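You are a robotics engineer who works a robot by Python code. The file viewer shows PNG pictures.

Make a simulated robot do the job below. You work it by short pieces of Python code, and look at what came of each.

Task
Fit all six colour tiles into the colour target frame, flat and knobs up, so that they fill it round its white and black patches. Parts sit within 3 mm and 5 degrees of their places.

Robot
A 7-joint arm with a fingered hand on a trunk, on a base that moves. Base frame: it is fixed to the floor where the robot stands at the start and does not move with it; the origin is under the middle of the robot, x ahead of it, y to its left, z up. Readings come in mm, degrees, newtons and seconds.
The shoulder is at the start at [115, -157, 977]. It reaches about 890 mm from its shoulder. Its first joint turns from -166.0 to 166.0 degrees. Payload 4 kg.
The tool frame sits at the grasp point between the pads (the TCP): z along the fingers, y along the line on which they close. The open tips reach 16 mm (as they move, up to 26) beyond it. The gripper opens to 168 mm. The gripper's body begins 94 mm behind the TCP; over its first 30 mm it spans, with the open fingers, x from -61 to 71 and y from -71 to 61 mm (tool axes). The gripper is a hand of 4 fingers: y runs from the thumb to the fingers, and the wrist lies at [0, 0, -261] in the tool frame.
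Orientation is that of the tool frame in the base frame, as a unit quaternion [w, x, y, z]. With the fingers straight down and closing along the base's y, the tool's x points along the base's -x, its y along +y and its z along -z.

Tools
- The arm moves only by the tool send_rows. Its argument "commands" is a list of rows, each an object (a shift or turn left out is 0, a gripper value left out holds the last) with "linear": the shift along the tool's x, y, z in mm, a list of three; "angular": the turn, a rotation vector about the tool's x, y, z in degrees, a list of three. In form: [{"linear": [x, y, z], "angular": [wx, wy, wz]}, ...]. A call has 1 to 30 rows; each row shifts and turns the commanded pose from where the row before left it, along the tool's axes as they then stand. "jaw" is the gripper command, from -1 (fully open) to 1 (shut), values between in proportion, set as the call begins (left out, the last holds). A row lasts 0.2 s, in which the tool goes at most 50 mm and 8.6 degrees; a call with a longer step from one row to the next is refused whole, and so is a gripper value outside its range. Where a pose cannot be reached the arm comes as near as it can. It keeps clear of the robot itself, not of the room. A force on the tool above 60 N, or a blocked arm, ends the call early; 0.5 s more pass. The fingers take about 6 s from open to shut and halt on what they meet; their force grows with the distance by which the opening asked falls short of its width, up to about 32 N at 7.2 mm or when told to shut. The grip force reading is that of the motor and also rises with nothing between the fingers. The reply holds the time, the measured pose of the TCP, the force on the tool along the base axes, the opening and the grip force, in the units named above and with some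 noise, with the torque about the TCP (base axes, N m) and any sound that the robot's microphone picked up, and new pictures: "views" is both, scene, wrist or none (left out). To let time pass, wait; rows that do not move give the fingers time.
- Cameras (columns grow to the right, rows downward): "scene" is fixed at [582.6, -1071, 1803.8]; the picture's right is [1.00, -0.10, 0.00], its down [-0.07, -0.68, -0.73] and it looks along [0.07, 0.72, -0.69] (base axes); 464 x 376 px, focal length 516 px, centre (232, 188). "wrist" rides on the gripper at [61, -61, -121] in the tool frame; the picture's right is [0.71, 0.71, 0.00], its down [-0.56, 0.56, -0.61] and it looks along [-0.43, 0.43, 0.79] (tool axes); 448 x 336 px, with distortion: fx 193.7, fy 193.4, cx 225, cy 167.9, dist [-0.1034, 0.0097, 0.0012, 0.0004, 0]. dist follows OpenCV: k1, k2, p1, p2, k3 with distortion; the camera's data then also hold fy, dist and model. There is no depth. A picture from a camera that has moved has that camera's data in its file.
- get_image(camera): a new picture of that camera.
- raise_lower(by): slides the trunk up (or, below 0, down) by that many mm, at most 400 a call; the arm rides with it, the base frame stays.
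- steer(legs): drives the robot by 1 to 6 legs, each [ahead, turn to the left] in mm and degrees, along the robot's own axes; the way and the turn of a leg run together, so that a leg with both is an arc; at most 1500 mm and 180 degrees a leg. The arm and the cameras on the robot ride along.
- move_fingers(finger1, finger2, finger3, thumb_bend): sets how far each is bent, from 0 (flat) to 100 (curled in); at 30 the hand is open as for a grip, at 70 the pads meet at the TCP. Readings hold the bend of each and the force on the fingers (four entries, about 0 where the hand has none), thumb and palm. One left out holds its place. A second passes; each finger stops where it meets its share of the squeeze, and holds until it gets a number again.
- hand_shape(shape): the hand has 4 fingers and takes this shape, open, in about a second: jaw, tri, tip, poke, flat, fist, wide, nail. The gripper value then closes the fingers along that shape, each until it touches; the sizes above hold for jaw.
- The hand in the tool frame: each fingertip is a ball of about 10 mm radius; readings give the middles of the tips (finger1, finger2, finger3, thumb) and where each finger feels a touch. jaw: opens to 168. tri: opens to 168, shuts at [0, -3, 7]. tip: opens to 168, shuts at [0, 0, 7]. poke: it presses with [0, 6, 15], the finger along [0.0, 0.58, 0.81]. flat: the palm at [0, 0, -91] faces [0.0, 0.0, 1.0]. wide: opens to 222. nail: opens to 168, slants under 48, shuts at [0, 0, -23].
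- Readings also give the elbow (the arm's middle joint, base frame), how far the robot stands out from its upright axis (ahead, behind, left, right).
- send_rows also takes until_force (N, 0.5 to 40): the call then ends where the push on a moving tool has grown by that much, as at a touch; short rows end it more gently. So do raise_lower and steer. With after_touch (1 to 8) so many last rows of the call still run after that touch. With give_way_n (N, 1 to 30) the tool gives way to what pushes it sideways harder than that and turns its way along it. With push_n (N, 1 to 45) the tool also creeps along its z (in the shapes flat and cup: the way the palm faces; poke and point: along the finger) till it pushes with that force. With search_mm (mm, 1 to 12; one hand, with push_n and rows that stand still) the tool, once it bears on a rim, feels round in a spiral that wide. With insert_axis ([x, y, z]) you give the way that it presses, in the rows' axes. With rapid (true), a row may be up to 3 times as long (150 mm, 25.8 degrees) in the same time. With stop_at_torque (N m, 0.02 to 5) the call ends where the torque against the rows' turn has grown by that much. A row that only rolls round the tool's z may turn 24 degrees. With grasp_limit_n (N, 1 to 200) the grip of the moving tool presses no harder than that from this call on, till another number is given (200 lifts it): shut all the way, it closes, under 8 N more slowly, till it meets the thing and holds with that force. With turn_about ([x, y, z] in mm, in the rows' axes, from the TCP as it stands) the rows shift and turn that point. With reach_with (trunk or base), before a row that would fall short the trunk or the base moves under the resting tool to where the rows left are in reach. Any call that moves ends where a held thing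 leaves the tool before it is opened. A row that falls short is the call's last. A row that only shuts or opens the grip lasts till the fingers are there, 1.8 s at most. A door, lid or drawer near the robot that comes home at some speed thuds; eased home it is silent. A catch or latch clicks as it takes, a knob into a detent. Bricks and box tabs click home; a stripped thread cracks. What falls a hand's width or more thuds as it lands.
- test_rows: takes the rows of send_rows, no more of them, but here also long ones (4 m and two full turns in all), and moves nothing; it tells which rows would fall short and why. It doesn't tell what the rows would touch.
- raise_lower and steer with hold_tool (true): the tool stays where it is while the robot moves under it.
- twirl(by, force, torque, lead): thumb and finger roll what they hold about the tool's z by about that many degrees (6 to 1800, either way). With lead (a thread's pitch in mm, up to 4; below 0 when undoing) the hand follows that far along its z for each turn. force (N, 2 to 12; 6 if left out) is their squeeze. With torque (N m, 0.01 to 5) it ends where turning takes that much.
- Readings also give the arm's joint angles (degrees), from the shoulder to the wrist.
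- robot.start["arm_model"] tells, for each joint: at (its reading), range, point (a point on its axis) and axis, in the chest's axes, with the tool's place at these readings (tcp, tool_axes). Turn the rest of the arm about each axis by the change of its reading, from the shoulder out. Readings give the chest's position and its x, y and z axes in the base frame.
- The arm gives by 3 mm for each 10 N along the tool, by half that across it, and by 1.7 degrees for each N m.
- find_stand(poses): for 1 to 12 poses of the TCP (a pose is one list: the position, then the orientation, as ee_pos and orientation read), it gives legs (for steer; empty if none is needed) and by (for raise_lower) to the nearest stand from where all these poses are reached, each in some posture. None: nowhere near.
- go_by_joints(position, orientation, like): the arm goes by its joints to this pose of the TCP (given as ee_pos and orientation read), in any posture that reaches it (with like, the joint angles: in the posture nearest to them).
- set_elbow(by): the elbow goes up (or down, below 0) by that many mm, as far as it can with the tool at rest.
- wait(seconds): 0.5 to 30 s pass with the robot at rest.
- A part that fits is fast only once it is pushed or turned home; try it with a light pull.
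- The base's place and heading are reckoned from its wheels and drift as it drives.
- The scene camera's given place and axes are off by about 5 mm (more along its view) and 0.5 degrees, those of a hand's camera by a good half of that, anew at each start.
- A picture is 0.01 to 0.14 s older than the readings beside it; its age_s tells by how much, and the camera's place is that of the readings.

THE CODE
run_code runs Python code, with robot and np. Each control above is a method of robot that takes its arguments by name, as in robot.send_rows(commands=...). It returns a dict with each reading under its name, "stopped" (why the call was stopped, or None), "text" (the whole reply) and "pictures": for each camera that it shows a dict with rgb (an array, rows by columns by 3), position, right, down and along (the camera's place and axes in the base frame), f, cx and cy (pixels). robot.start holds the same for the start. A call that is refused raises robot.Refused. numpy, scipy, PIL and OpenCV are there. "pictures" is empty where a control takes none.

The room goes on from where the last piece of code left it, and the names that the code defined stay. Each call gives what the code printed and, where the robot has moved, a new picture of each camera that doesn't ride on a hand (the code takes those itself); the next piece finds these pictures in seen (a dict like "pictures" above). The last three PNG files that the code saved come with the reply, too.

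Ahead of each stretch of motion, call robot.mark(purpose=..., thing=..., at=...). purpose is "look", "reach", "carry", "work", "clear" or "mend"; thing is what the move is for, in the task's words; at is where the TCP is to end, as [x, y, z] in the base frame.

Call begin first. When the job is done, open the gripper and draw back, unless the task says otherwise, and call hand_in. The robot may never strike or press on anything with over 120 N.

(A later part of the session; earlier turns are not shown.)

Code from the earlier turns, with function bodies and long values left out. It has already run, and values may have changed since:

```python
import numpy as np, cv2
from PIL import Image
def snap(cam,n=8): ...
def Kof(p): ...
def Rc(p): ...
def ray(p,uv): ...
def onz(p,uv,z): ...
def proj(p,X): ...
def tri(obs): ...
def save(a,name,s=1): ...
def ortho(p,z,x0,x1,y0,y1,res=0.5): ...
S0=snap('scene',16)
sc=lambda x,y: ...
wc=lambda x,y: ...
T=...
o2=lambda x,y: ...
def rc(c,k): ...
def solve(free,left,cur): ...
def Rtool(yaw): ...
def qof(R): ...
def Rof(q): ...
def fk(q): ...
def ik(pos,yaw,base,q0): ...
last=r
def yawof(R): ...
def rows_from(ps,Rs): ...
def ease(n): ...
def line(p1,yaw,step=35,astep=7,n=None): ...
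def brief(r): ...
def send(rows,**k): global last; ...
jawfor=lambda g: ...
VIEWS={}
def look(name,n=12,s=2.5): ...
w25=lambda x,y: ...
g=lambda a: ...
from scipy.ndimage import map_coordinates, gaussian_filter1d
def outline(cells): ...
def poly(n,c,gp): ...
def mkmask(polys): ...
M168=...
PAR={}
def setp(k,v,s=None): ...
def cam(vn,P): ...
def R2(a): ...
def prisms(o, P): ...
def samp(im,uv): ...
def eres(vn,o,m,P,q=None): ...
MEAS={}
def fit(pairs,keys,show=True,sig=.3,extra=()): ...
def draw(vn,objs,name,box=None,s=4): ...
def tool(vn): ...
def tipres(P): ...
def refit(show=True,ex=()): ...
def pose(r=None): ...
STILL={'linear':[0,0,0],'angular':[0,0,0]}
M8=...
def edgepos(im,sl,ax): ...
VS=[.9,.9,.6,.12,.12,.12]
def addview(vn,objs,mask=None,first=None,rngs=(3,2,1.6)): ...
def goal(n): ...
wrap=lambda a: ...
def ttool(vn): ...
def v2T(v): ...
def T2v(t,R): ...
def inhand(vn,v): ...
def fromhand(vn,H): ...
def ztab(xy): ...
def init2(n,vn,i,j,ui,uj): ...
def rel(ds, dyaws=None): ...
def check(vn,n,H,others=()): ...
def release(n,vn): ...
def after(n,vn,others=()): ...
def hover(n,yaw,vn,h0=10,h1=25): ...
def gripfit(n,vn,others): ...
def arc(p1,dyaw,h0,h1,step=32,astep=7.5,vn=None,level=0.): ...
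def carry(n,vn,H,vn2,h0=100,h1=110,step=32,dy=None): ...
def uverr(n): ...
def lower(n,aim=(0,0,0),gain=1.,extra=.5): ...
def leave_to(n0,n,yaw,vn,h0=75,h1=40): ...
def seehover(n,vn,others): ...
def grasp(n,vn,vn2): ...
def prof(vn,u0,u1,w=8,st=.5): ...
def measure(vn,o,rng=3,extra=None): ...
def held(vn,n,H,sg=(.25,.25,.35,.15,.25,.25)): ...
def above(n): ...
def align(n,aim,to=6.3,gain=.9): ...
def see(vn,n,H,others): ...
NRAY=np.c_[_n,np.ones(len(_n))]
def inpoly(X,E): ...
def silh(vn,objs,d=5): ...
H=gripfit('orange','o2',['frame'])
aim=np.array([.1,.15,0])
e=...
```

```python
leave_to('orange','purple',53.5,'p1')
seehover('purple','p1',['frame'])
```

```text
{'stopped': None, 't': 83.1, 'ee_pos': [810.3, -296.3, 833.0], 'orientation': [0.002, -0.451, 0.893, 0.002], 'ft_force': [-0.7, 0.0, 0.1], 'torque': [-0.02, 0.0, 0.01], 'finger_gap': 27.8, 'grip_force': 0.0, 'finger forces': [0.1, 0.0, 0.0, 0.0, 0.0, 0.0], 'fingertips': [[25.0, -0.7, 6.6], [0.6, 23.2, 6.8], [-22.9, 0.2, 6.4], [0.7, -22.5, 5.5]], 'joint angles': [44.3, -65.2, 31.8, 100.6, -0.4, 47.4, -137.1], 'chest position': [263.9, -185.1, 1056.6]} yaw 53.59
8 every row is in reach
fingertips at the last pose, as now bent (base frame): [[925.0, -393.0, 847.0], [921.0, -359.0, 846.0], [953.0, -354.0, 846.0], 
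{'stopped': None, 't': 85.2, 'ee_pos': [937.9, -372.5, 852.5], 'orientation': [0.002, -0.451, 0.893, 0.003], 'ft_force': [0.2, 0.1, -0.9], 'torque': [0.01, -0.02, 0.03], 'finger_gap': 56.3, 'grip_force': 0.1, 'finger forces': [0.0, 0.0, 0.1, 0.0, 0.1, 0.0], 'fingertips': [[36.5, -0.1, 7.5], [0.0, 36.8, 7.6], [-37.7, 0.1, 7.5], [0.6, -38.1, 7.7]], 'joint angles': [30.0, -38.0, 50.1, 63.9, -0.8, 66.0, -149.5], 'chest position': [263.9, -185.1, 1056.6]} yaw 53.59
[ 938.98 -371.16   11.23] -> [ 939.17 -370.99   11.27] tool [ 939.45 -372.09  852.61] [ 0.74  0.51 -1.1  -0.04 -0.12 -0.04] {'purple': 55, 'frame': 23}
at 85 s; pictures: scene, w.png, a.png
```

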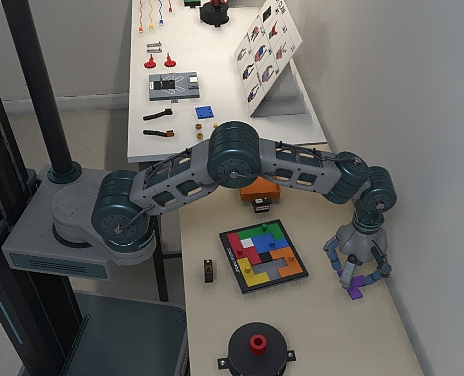

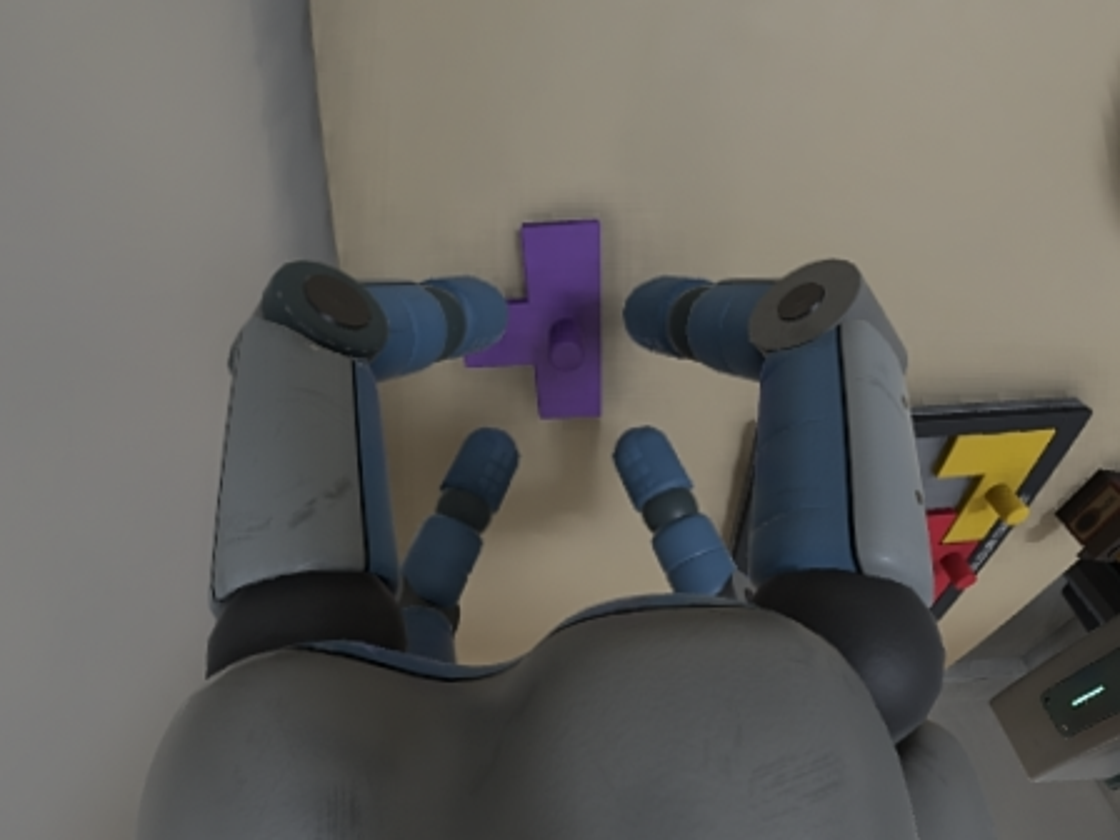

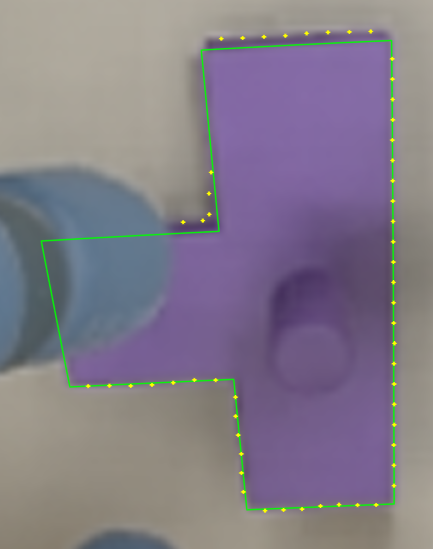

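```python
grasp('purple','p1','p2');H=gripfit('purple','p2',['frame']);print(len(MEAS['p2','frame']),PAR['v_p2'])
```

```text
shift [ -0.    -0.68 -26.4 ]
{'stopped': None, 't': 86.7, 'ee_pos': [940.0, -373.6, 827.0], 'orientation': [0.002, -0.451, 0.893, 0.002], 'ft_force': [0.5, 0.1, -0.5], 'torque': [-0.03, -0.01, 0.04], 'finger_gap': 29.1, 'grip_force': 0.0, 'finger forces': [0.0, 0.1, 0.0, 0.0, 0.0, 0.0], 'fingertips': [[17.6, 0.5, 4.3], [-1.0, 17.2, 4.0], [-17.5, 0.0, 3.7], [0.0, -21.1, 5.2]], 'joint angles': [30.1, -38.0, 52.7, 64.5, -0.6, 62.7, -149.7], 'chest position': [263.9, -185.1, 1056.6]} yaw 53.59
{'stopped': None, 't': 88.6, 'ee_pos': [939.9, -373.7, 826.9], 'orientation': [0.002, -0.451, 0.893, 0.002], 'ft_force': [0.0, -0.2, 0.4], 'torque': [0.01, -0.01, 0.0], 'finger_gap': 9.7, 'grip_force': 12.9, 'finger forces': [10.4, 11.6, 10.9, 0.1, 11.7, 0.1], 'fingertips': [[14.0, 0.5, 6.5], [0.4, 13.0, 5.9], [-13.1, 0.7, 6.4], [0.3, -12.8, 5.7]], 'joint angles': [30.1, -38.0, 52.7, 64.5, -0.6, 62.7, -149.7], 'chest position': [264.0, -185.1, 1056.6]} yaw 53.59
[[6.5, 0.3, 5.2], [-0.1, 6.7, 6.4], [-5.5, 0.2, 6.2], [-0.3, -7.4, 6.0]] [-0.03, 0.0, 0.33]
purple_h0 [ 939.37 -371.64   10.54  803.61   -0.04   -0.02] +- [0.37 0.14 0.73 0.1  0.29 0.3 ]
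{'p2:purple_h0': (19, 0.1)}
was [ 939.17 -370.99   11.27] in hand [-0.46  0.92 22.45] tool [ 939.77 -372.67  826.06]
20 [ 0.21167736  0.80781876  0.06618311  0.02815472 -0.02197766 -0.06325294]
at 89 s; pictures: scene, w.png, a.png
```

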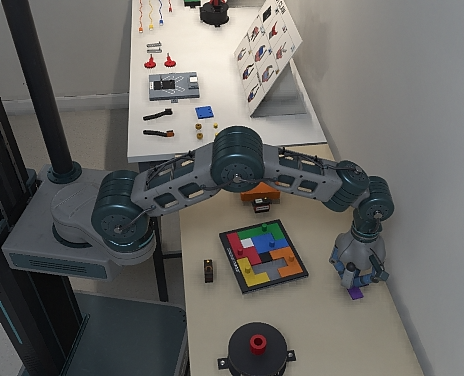

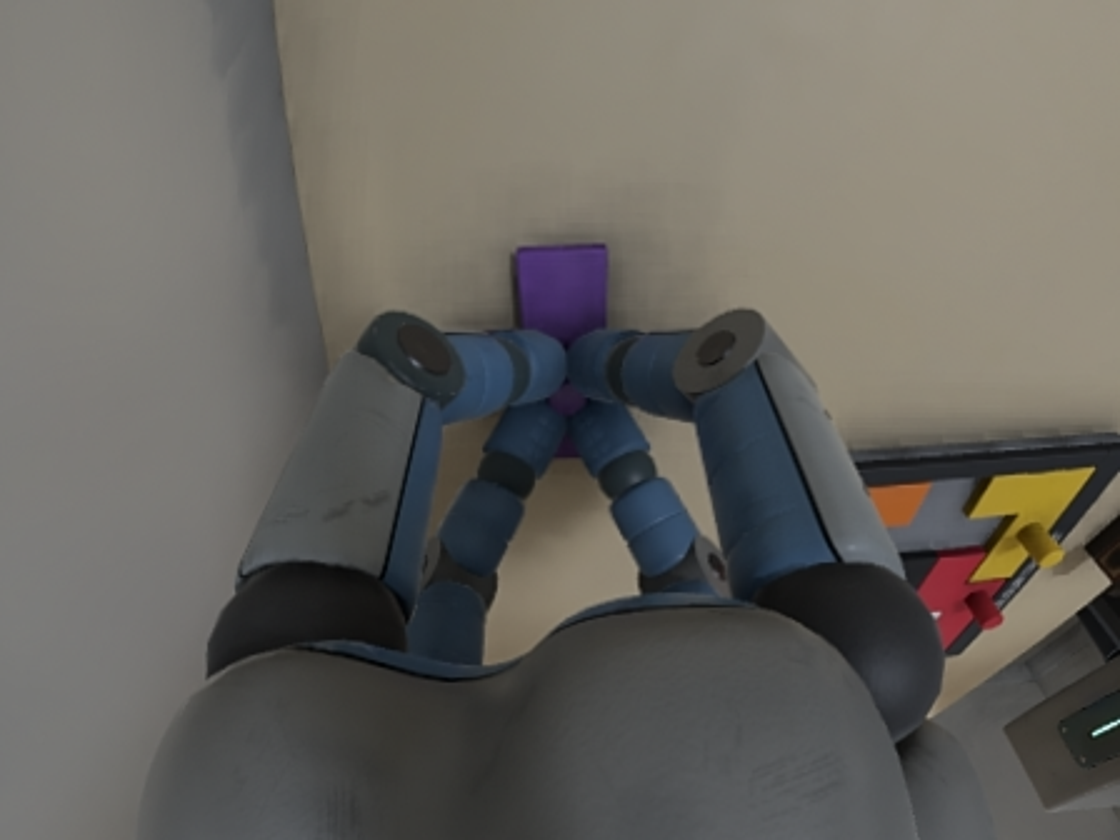

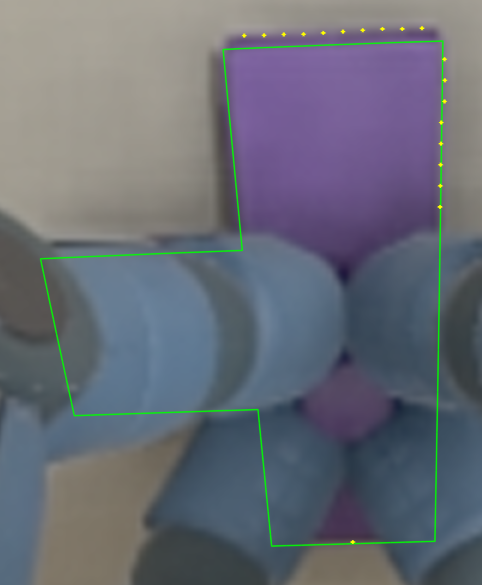

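```python
def midrow(vn,y0,y1,x0,x1,luma=False):
    im=VIEWS[vn]['rgb'][y0:y1+1,x0:x1].mean(0);f=im[:,0]-im[:,1]+.35*(im[:,2]-im[:,1]) if not luma else im[:,0]-.7*im[:,1]
    xs=np.arange(0,len(f)-1,.05);ff=map_coordinates(f,[xs],order=3,mode='nearest');gr=gaussian_filter1d(ff,12,order=1)
    return x0+xs[gr.argmax()],x0+xs[gr.argmin()]
q=cam('p2',PAR);t,Q=v2T(PAR['purple_h0'])
cl=proj(q,t+Q.apply(np.c_[np.zeros(50),np.linspace(-45,0,50),np.zeros(50)]))
for y in(104,110,116,122,127):
    a,b=midrow('p2',y-2,y+2,200,250);print(y,round(a,2),round(b,2),round((a+b)/2,2),'model',np.interp(y,cl[:,1],cl[:,0]).round(2))
k=proj(q,t+Q.apply([0,0,18]))[0];print('knob model',k)
for y in(158,159,160):
    a,b=midrow('p2',y-1,y+1,215,240,True);print(y,a,b,(a+b)/2)
for vn,o in(('o2','orange_h0'),('y2','yellow_h0')):
    t_,Q_=v2T(PAR[o]);k_=proj(cam(vn,PAR),t_+Q_.apply([0,0,18]))[0];y=int(round(k_[1]));print(vn,k_,np.mean(midrow(vn,y-1,y+1,215,240,True)))
save(g(VIEWS['p2']['rgb'][90:190,185:265]),'a.png',10)
```

```text
104 206.25 242.4 224.32 model 224.3
110 206.8 242.25 224.52 model 224.55
116 207.2 242.15 224.68 model 224.79
122 207.85 242.1 224.98 model 225.04
127 208.2 242.05 225.12 model 225.25
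knob model [226.22088312 159.69364425]
158 219.7 233.6 226.64999999999998
159 219.4 233.95 226.675
160 219.4 233.85 226.625
o2 [225.94496927 161.5487185 ] 225.64999999999998
y2 [227.05633747 159.70056833] 226.5
at 89 s; pictures: a.png
```

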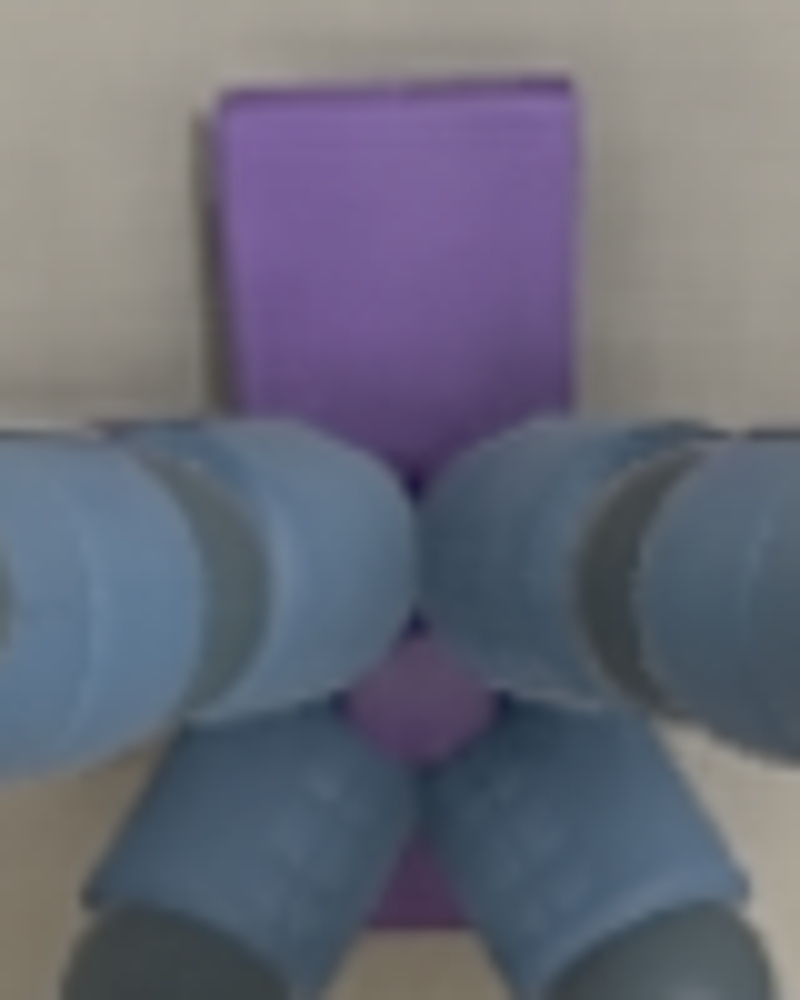

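```python
carry('purple','p2',H,'p3',h0=75,h1=110)
e=see('p3','purple',H,[])
```

```text
[ 755.34121383 -308.64192843  842.45320431] -88.09580626865242 15 every row is in reach
fingertips at the last pose, as now bent (base frame): [[744.0, -303.0, 837.0], [762.0, -299.0, 837.0], [766.0, -317.0, 837.0], [748.0, -321.0, 837.
{'stopped': None, 't': 91.8, 'ee_pos': [754.8, -310.4, 843.4], 'orientation': [0.001, 0.297, 0.955, -0.002], 'ft_force': [-0.6, -0.2, -0.5], 'torque': [0.04, -0.02, -0.02], 'finger_gap': 9.7, 'grip_force': 11.4, 'finger forces': [10.5, 11.6, 10.9, 0.0, 11.8, 0.0], 'fingertips': [[14.0, 0.5, 6.5], [0.4, 13.0, 5.9], [-13.1, 0.7, 6.4], [0.3, -12.8, 5.7]], 'joint angles': [41.0, -60.4, 19.0, 118.7, 0.4, 42.2, -50.8], 'chest position': [264.1, -185.1, 1056.6]} yaw -34.55
tool [ 753.08 -310.07  843.7 ] [-0.36  0.54 -2.19 -0.11 -0.03  0.04] 85
pred [ 754.   -309.7   -77.52  821.24   -0.19    0.29]
purple_h [ 753.98 -309.73  -77.48  821.24   -0.19    0.28] +- [0.25 0.17 0.27 0.15 0.25 0.25]
{'p3:purple_h': (13, 0.09)}
in hand [-0.46  0.89 22.46] seated top z 811.68
u,v,yaw err [-2.65 -0.98  0.08] above seat 9.55
at 92 s; pictures: scene, w.png, a.png
```

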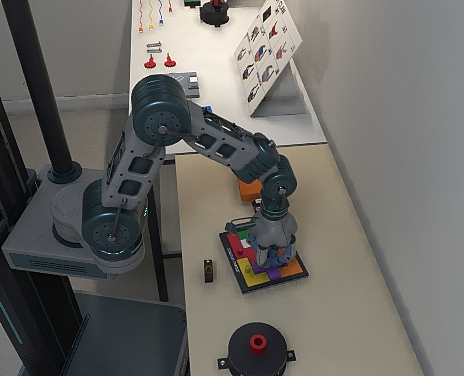

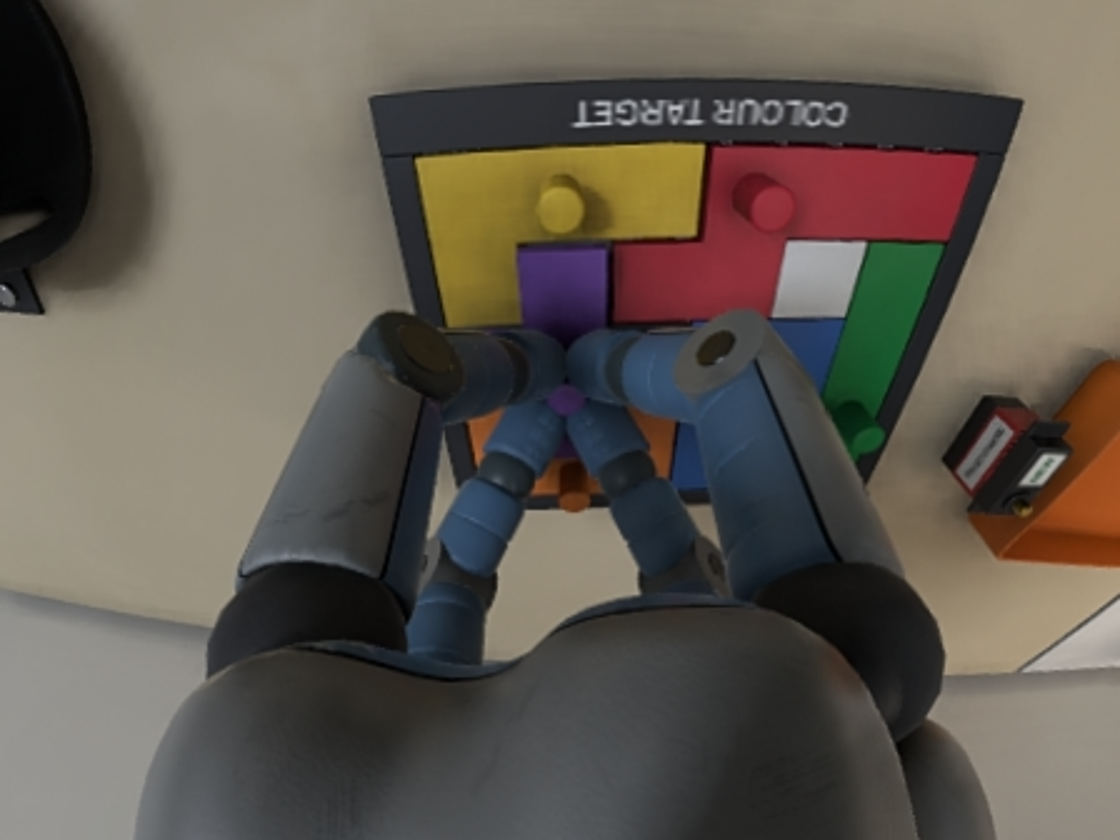

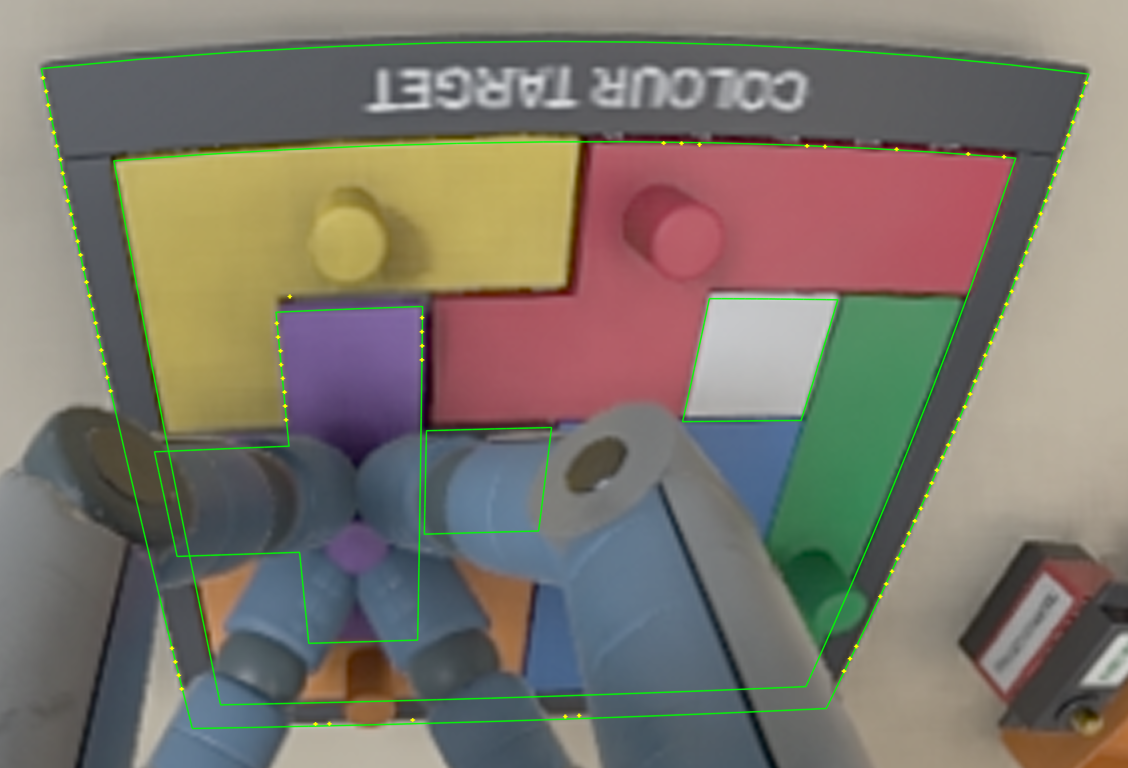

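```python
_measure=measure
def knobmask(vn,objs):
    q=cam(vn,PAR);r=NRAY@Rc(q).T;m=np.zeros(len(r),bool)
    for o in objs:
        for z in(815,820,825,830):m|=np.linalg.norm((q['position']+r*((z-q['position'][2])/r[:,2])[:,None])[:,:2]-PAR[o][:2],axis=1)<6
    return cv2.dilate(m.reshape(336,448).astype(np.uint8),np.ones((7,7),np.uint8))>0
def measure(vn,o,rng=3,extra=None):
    if o!='frame' or not VIEWS[vn].get('full'):return _measure(vn,o,rng,extra)
    km=knobmask(vn,[k for k in PAR if k.endswith('_in')]);m=_measure(vn,o,rng,km);m=m[(m[:,0]==0)|(m[:,0]==2)]
    q=cam(vn,PAR);top=prisms(o,PAR)[0][0];V=VIEWS[vn];ss=np.arange(-rng-2,rng+2.01,.1);out=[]
    for i in range(4):
        d=top[(i+1)%4]-top[i];L=np.linalg.norm(d);no=np.array([d[1],-d[0],0])/L
        if not 0<(q['position']-top[i])@no<6:continue
        for t in np.linspace(.03,.97,45):
            X=top[i]+d*t;u,u2,u3=proj(q,[X,X+d/L,X+no])
            if not(4<u[0]<443 and 4<u[1]<331) or V['mask'][int(u[1]),int(u[0])]:continue
            tg=(u2-u)/np.linalg.norm(u2-u);nn=np.array([tg[1],-tg[0]]);nn*=np.sign(nn@(u3-u))
            gr=gaussian_filter1d(samp(V['sp'],u+ss[:,None]*nn).mean(1),4,order=1);out.append((0,i,0,t,*(u+ss[gr.argmax()]*nn),*nn))
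    return np.r_[m,np.array(out).reshape(-1,8)]
def see(vn,n,H,others):
    p=look(vn);p['mask']=M8;p['full']=True;check(vn,n,H,others);e=uverr(n);draw(vn,['frame',n+'_h'],'a.png',s=4);return e
VIEWS['p3']['full']=True
check('p3','purple',H,[]);uverr('purple');draw('p3',['frame','purple_h'],'b.png',s=4)
aim=np.array([-.1,.05,0])
align('purple',aim,to=6.0,gain=.85);e=see('p4','purple',H,[])
```

```text
tool [ 754.25 -309.86  843.68] [ 0.8   0.79 -2.21 -0.09 -0.03 -0.  ] 138
pred [ 755.17 -309.48  -77.57  821.23   -0.18    0.29]
purple_h [ 755.15 -309.51  -77.52  821.22   -0.17    0.28] +- [0.25 0.17 0.27 0.15 0.25 0.25]
{'p3:purple_h': (13, 0.09)}
in hand [-0.46  0.89 22.46] seated top z 811.68
u,v,yaw err [-1.46 -1.01  0.03] above seat 9.54
u,v,yaw err [-1.46 -1.01  0.03] above seat 9.54
{'stopped': None, 't': 92.7, 'ee_pos': [756.2, -308.6, 839.1], 'orientation': [0.001, 0.297, 0.955, -0.003], 'ft_force': [-0.1, -0.5, -0.3], 'torque': [0.0, 0.02, 0.0], 'finger_gap': 9.7, 'grip_force': 12.0, 'finger forces': [10.4, 11.6, 10.9, 0.0, 11.8, 0.1], 'fingertips': [[14.0, 0.5, 6.5], [0.4, 13.0, 5.9], [-13.1, 0.7, 6.4], [0.3, -12.8, 5.7]], 'joint angles': [40.6, -60.3, 19.7, 118.6, 0.4, 41.7, -50.7], 'chest position': [263.9, -185.1, 1056.6]} yaw -34.55
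tool [ 755.95 -308.1   840.37] [ 0.57  0.37 -0.9  -0.03 -0.05  0.07] 139
pred [ 756.91 -307.73  -77.51  817.92   -0.19    0.17]
purple_h [ 756.91 -307.73  -77.51  817.92   -0.18    0.17] +- [0.15 0.25 0.34 0.15 0.25 0.25]
{'p4:purple_h': (4, 0.02)}
in hand [-0.46  0.92 22.45] seated top z 811.68
u,v,yaw err [0.65 0.35 0.05] above seat 6.23
at 93 s; pictures: scene, b.png, w.png, a.png
```

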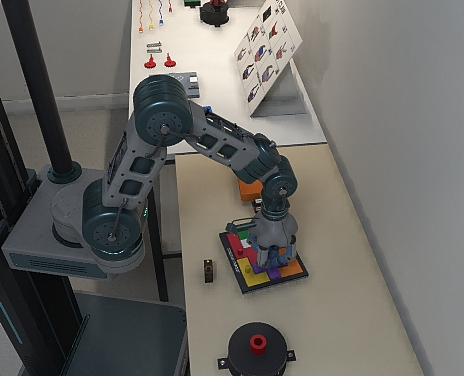

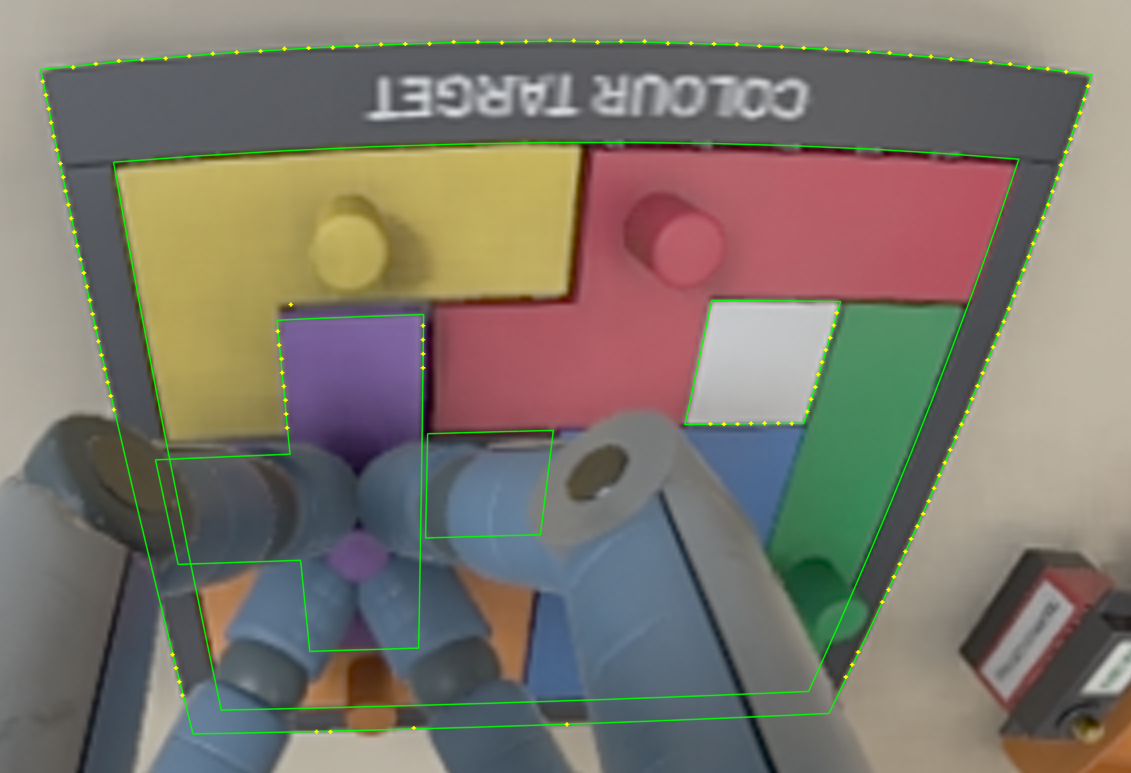

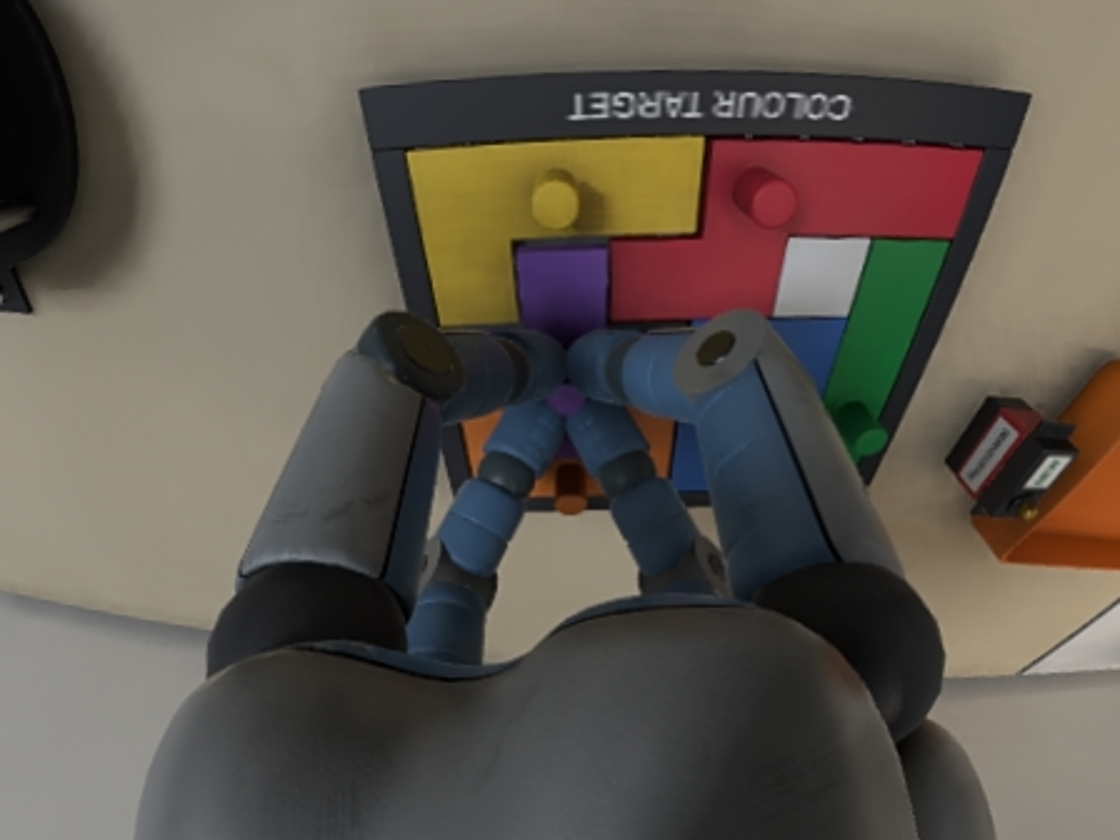

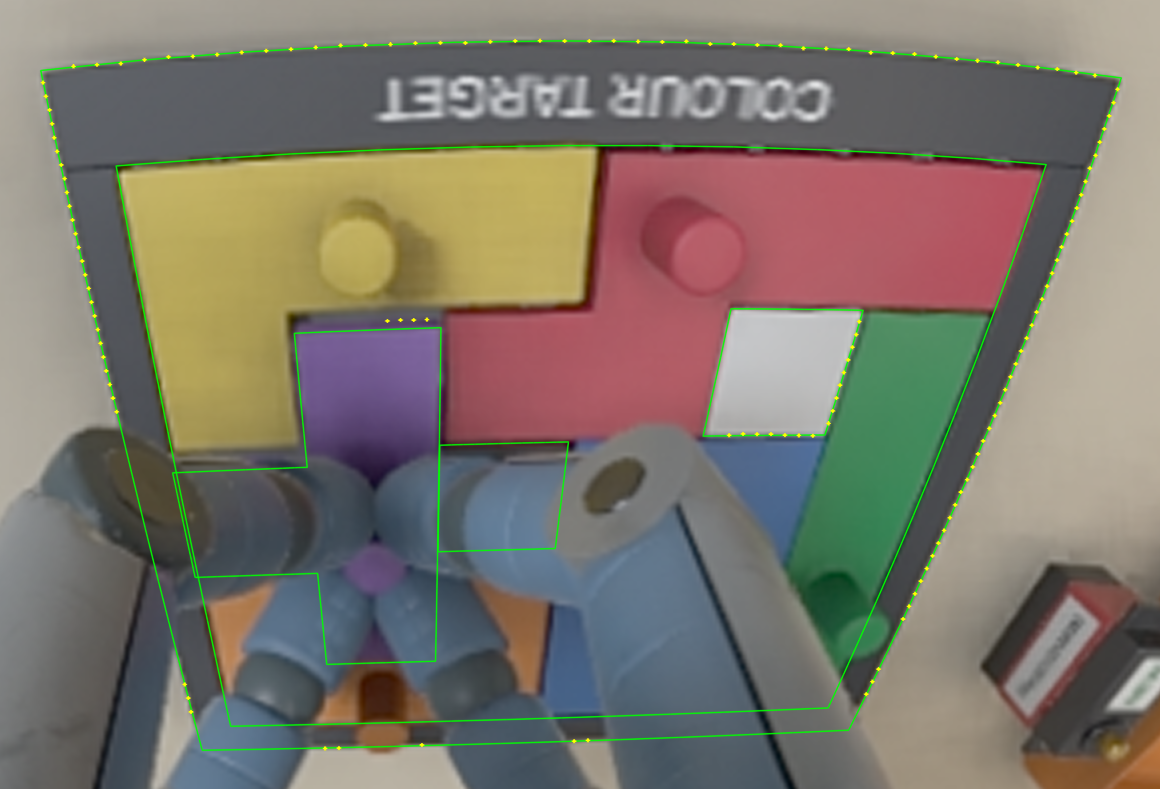

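```python
lower('purple',(0,.05,0),gain=.7);e=see('p5','purple',H,[])
```

```text
u,v,yaw err [0.65 0.35 0.05] above seat 6.23
{'stopped': None, 't': 94.5, 'ee_pos': [755.0, -309.1, 832.6], 'orientation': [0.002, 0.297, 0.955, -0.002], 'ft_force': [-0.4, 0.5, 0.6], 'torque': [0.01, 0.0, 0.0], 'finger_gap': 9.7, 'grip_force': 12.5, 'finger forces': [10.5, 11.9, 11.1, 0.1, 11.8, 0.0], 'fingertips': [[14.0, 0.5, 6.5], [0.4, 13.0, 5.9], [-13.1, 0.7, 6.4], [0.3, -12.8, 5.7]], 'joint angles': [44.0, -64.4, 21.9, 117.0, 0.4, 41.0, -49.9], 'chest position': [266.0, -185.3, 1056.4]} yaw -34.55
mean force [0.28, -0.1, 0.42]
tool [ 754.51 -308.37  833.56] [ 0.42  1.18  0.59  0.08 -0.    0.08] 134
pred [ 755.49 -307.96  -77.5   811.11   -0.09    0.12]
purple_h [ 756.07 -307.61  -77.73  811.19   -0.11    0.22] +- [0.16 0.24 0.33 0.15 0.25 0.25]
{'p5:purple_h': (17, 0.4)}
in hand [-0.74  1.53 22.37] seated top z 811.68
u,v,yaw err [-0.15  0.64 -0.17] above seat -0.49
at 95 s; pictures: scene, w.png, a.png
```

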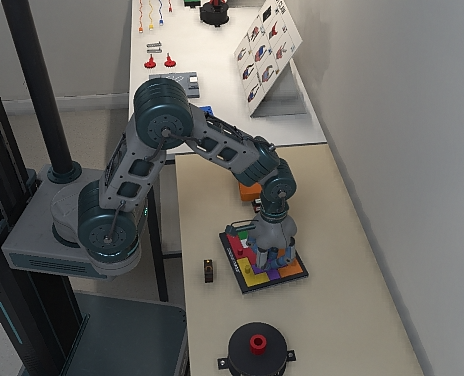

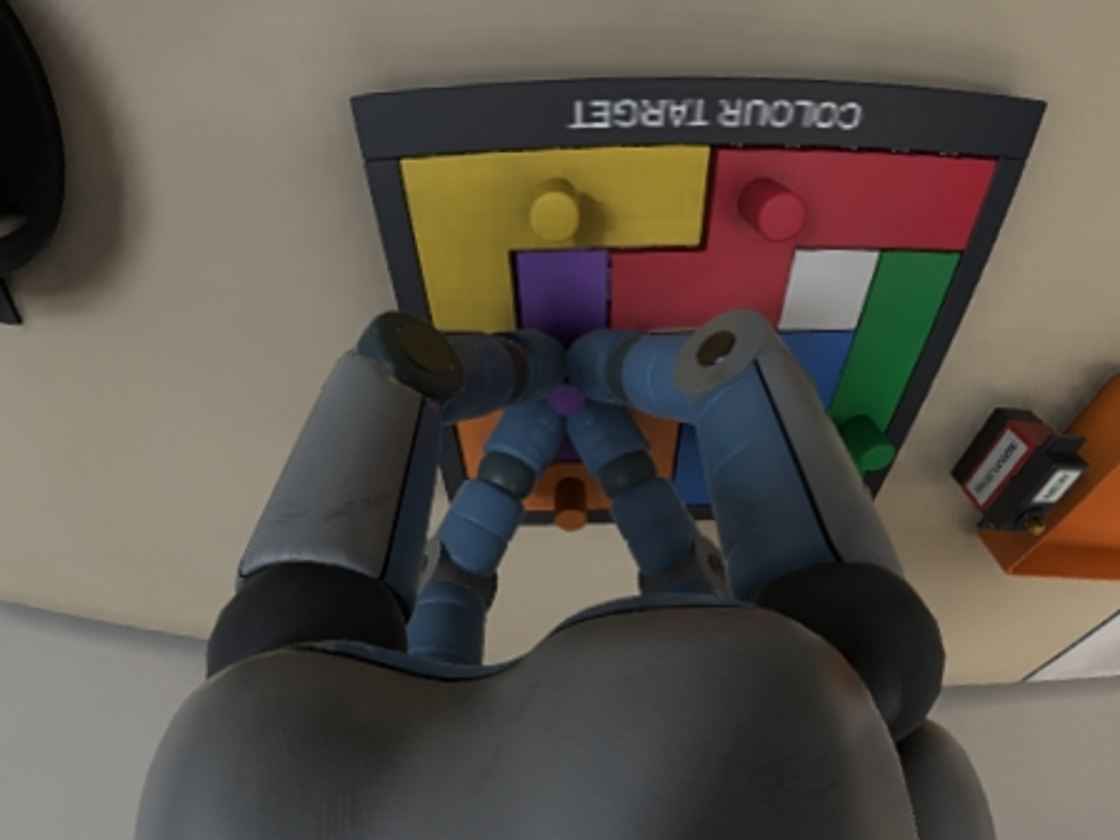

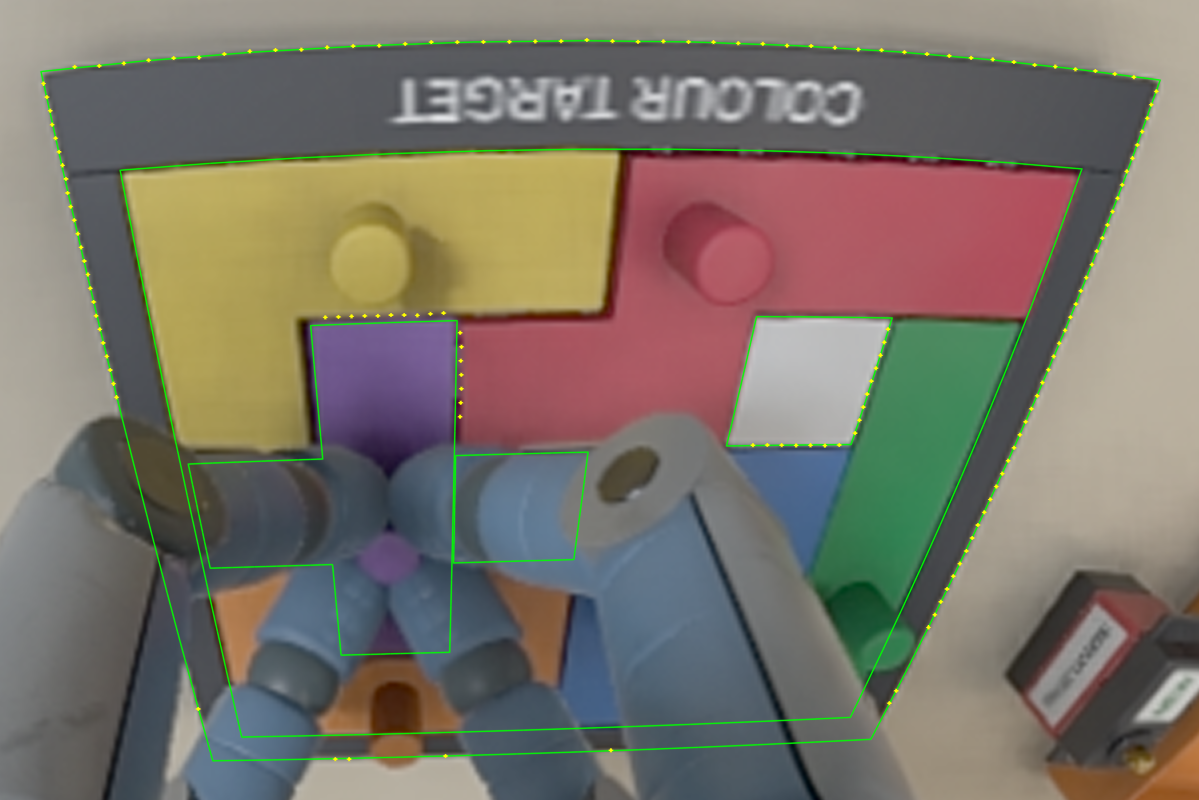

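```python
setp('purple_in',PAR['purple_h'][:3],[1,1,1])
robot.mark(purpose='clear',thing='purple colour tile',at=[705,-276,955])
send([STILL]*2,jaw=jawfor(26))
rows=arc([705,-276,955],0,70,-25,step=16)
send(rows,jaw=-1)
if last['finger_gap']<160:
    last=robot.wait(seconds=max(.5,(168-last['finger_gap'])/28));brief(last)
p=look('end',16);p['mask']=M168;p['full']=True
setp('v_end',np.zeros(6),VS);addview('end',['frame'])
q=cam('end',PAR);F=PAR['F'];res=.2
U,V_=np.meshgrid(np.arange(-95,90,res),np.arange(102,-102,-res));XY=np.c_[U.ravel(),V_.ravel()]@R2(F[2]).T+F[:2]
uv=proj(q,np.c_[XY,np.full(len(XY),811.6)]).astype(np.float32)
im=g(cv2.remap(q['rgb'].astype(np.float32),uv[:,0].reshape(U.shape),uv[:,1].reshape(U.shape),cv2.INTER_CUBIC)).astype(np.uint8)
for i in range(6):
    for j in range(7):cv2.drawMarker(im,(int(((i-2.5)*28+95)/res),int((102-(j-3)*28)/res)),(0,255,255),cv2.MARKER_CROSS,14,1)
Image.fromarray(im).save('a.png')
for n in T:
    o=n+'_in';MEAS['end',o]=measure('end',o,1.8);MEAS['end',o]=MEAS['end',o][MEAS['end',o][:,2]==0];fit([('end',o)],[o],show=False)
    e=PAR[o]-goal(n);print(n,len(MEAS['end',o]),(R2(-F[2])@e[:2]).round(1),wrap(e[2]).round(1))
S3=snap('scene',8);save(np.hstack([S0['rgb'][:,120:400],S3['rgb'][:,120:400]]),'b.png',2.5)
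```

```text
{'stopped': None, 't': 95.7, 'ee_pos': [756.4, -309.1, 833.0], 'orientation': [0.001, 0.297, 0.955, -0.003], 'ft_force': [0.4, -0.5, 0.2], 'torque': [-0.01, 0.0, 0.0], 'finger_gap': 28.0, 'grip_force': 0.1, 'finger forces': [0.0, 0.0, 0.1, 0.0, 0.1, 0.1], 'fingertips': [[23.3, -0.3, 6.5], [0.0, 22.6, 6.1], [-22.6, 0.0, 6.1], [0.4, -23.4, 6.4]], 'joint angles': [44.0, -64.3, 22.0, 117.0, 0.4, 41.0, -50.0], 'chest position': [265.9, -185.3, 1056.4]} yaw -34.55
{'stopped': None, 't': 98.3, 'ee_pos': [704.5, -276.0, 956.2], 'orientation': [0.002, 0.297, 0.955, -0.002], 'ft_force': [-0.2, 0.1, -0.3], 'torque': [-0.01, 0.01, -0.02], 'finger_gap': 166.8, 'grip_force': 0.0, 'finger forces': [0.0, 0.0, 0.0, 0.0, 0.0, 0.0], 'fingertips': [[94.1, -0.3, 6.8], [0.3, 93.0, 6.8], [-92.9, -0.8, 5.9], [0.3, -93.1, 5.6]], 'joint angles': [42.3, -70.0, -1.5, 119.5, 0.7, 61.9, -43.0], 'chest position': [265.9, -185.3, 1056.4]} yaw -34.55
green 27 [ 3.  -0.7] -0.0
blue 32 [0.6 0.9] -0.3
red 34 [1.  0.2] -0.5
orange 24 [0.9 0.3] 0.2
yellow 27 [-0.4 -0.6] 0.0
purple 20 [1.3 0.5] 0.2
at 98 s; pictures: scene, w.png, a.png, b.png
```

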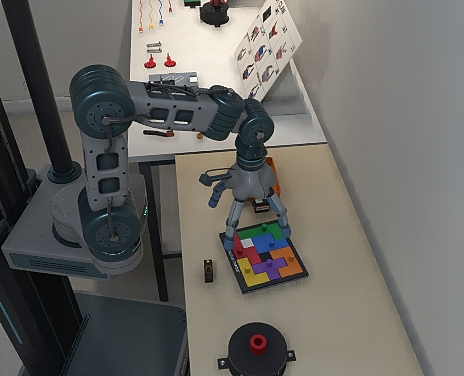

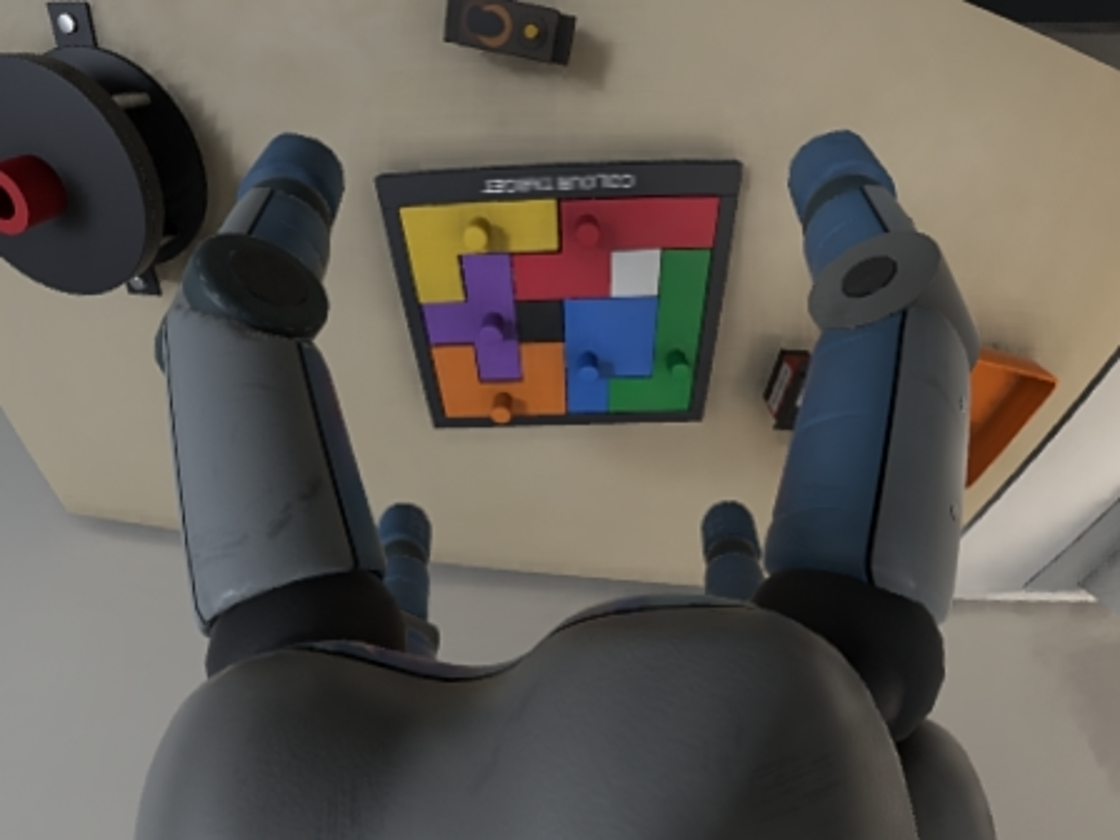

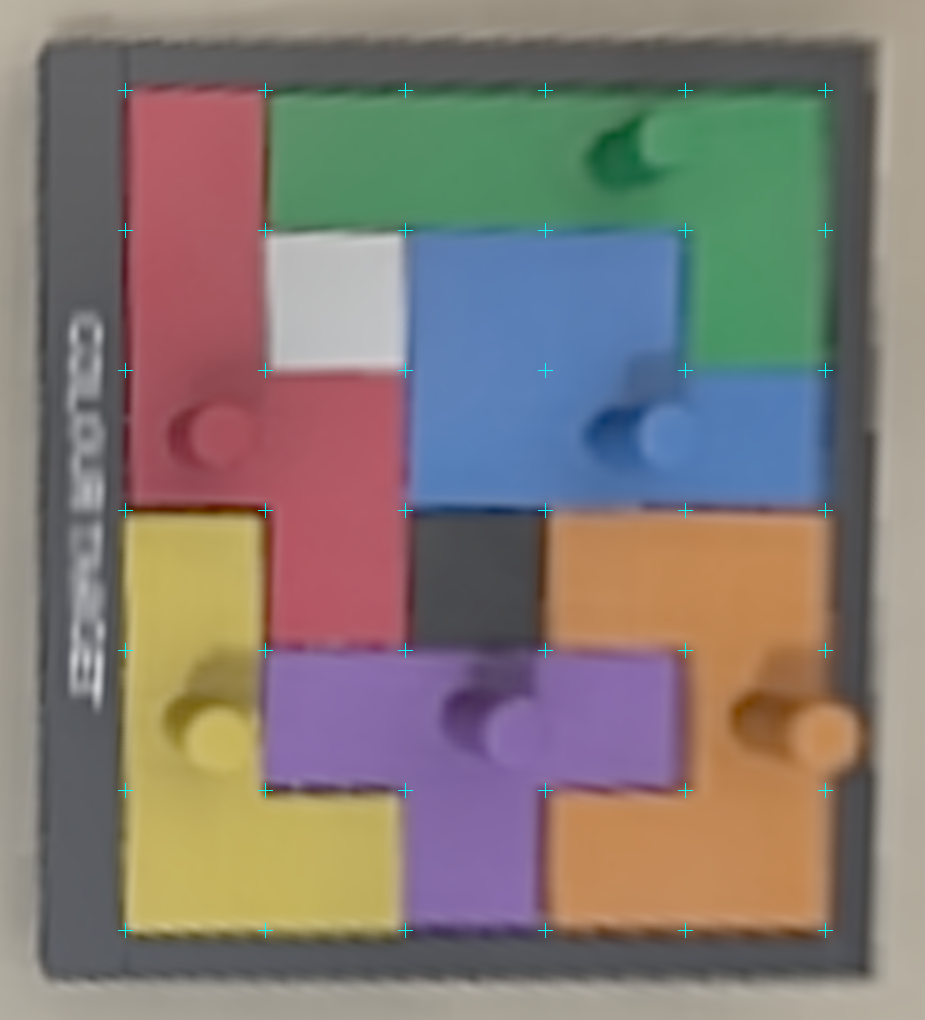

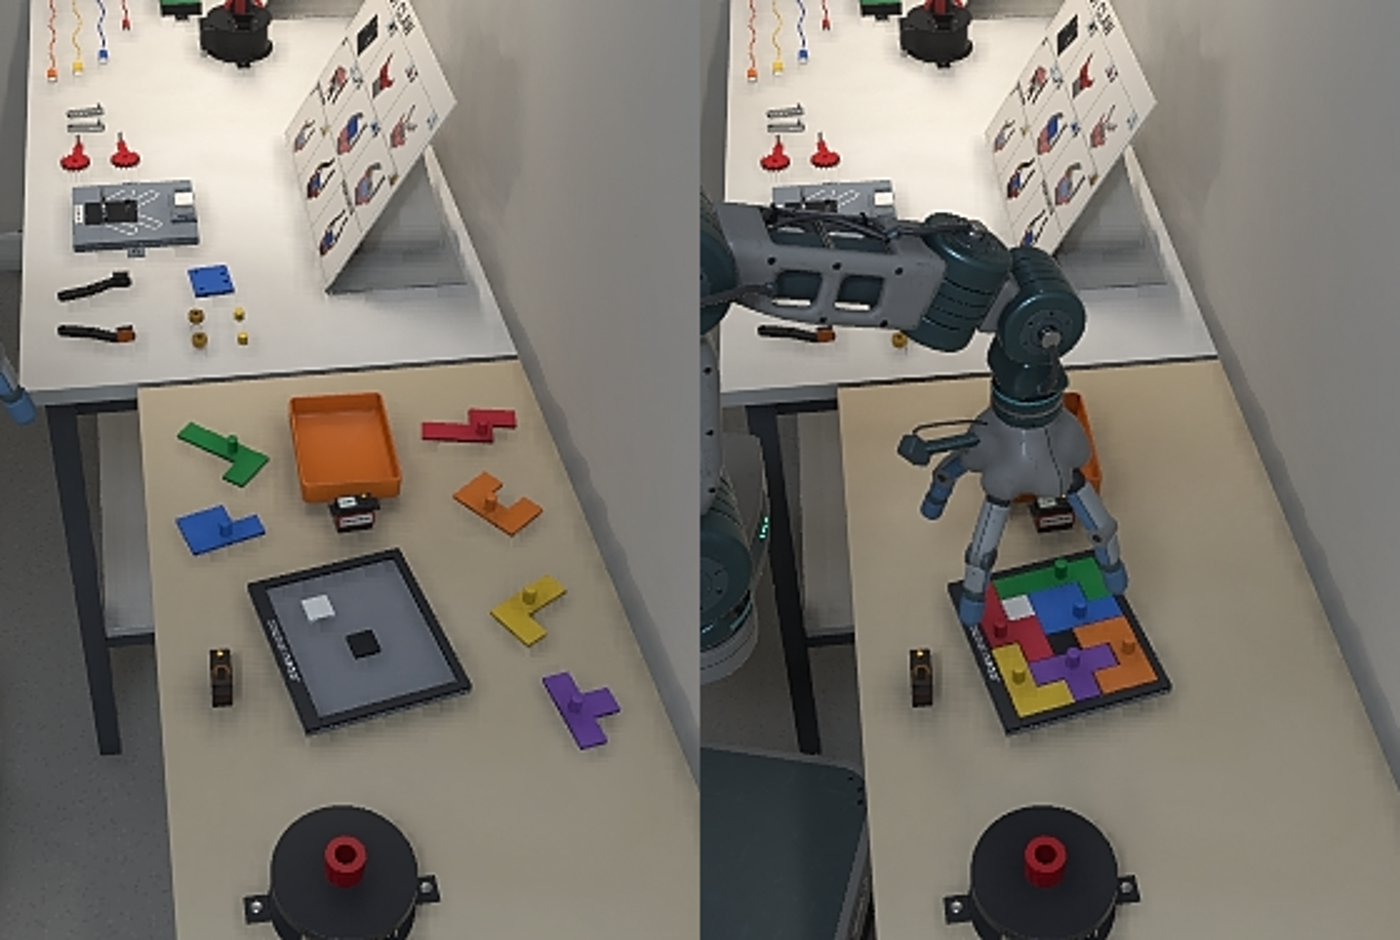

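Request:
hand_in()

```text
Handed in.
```

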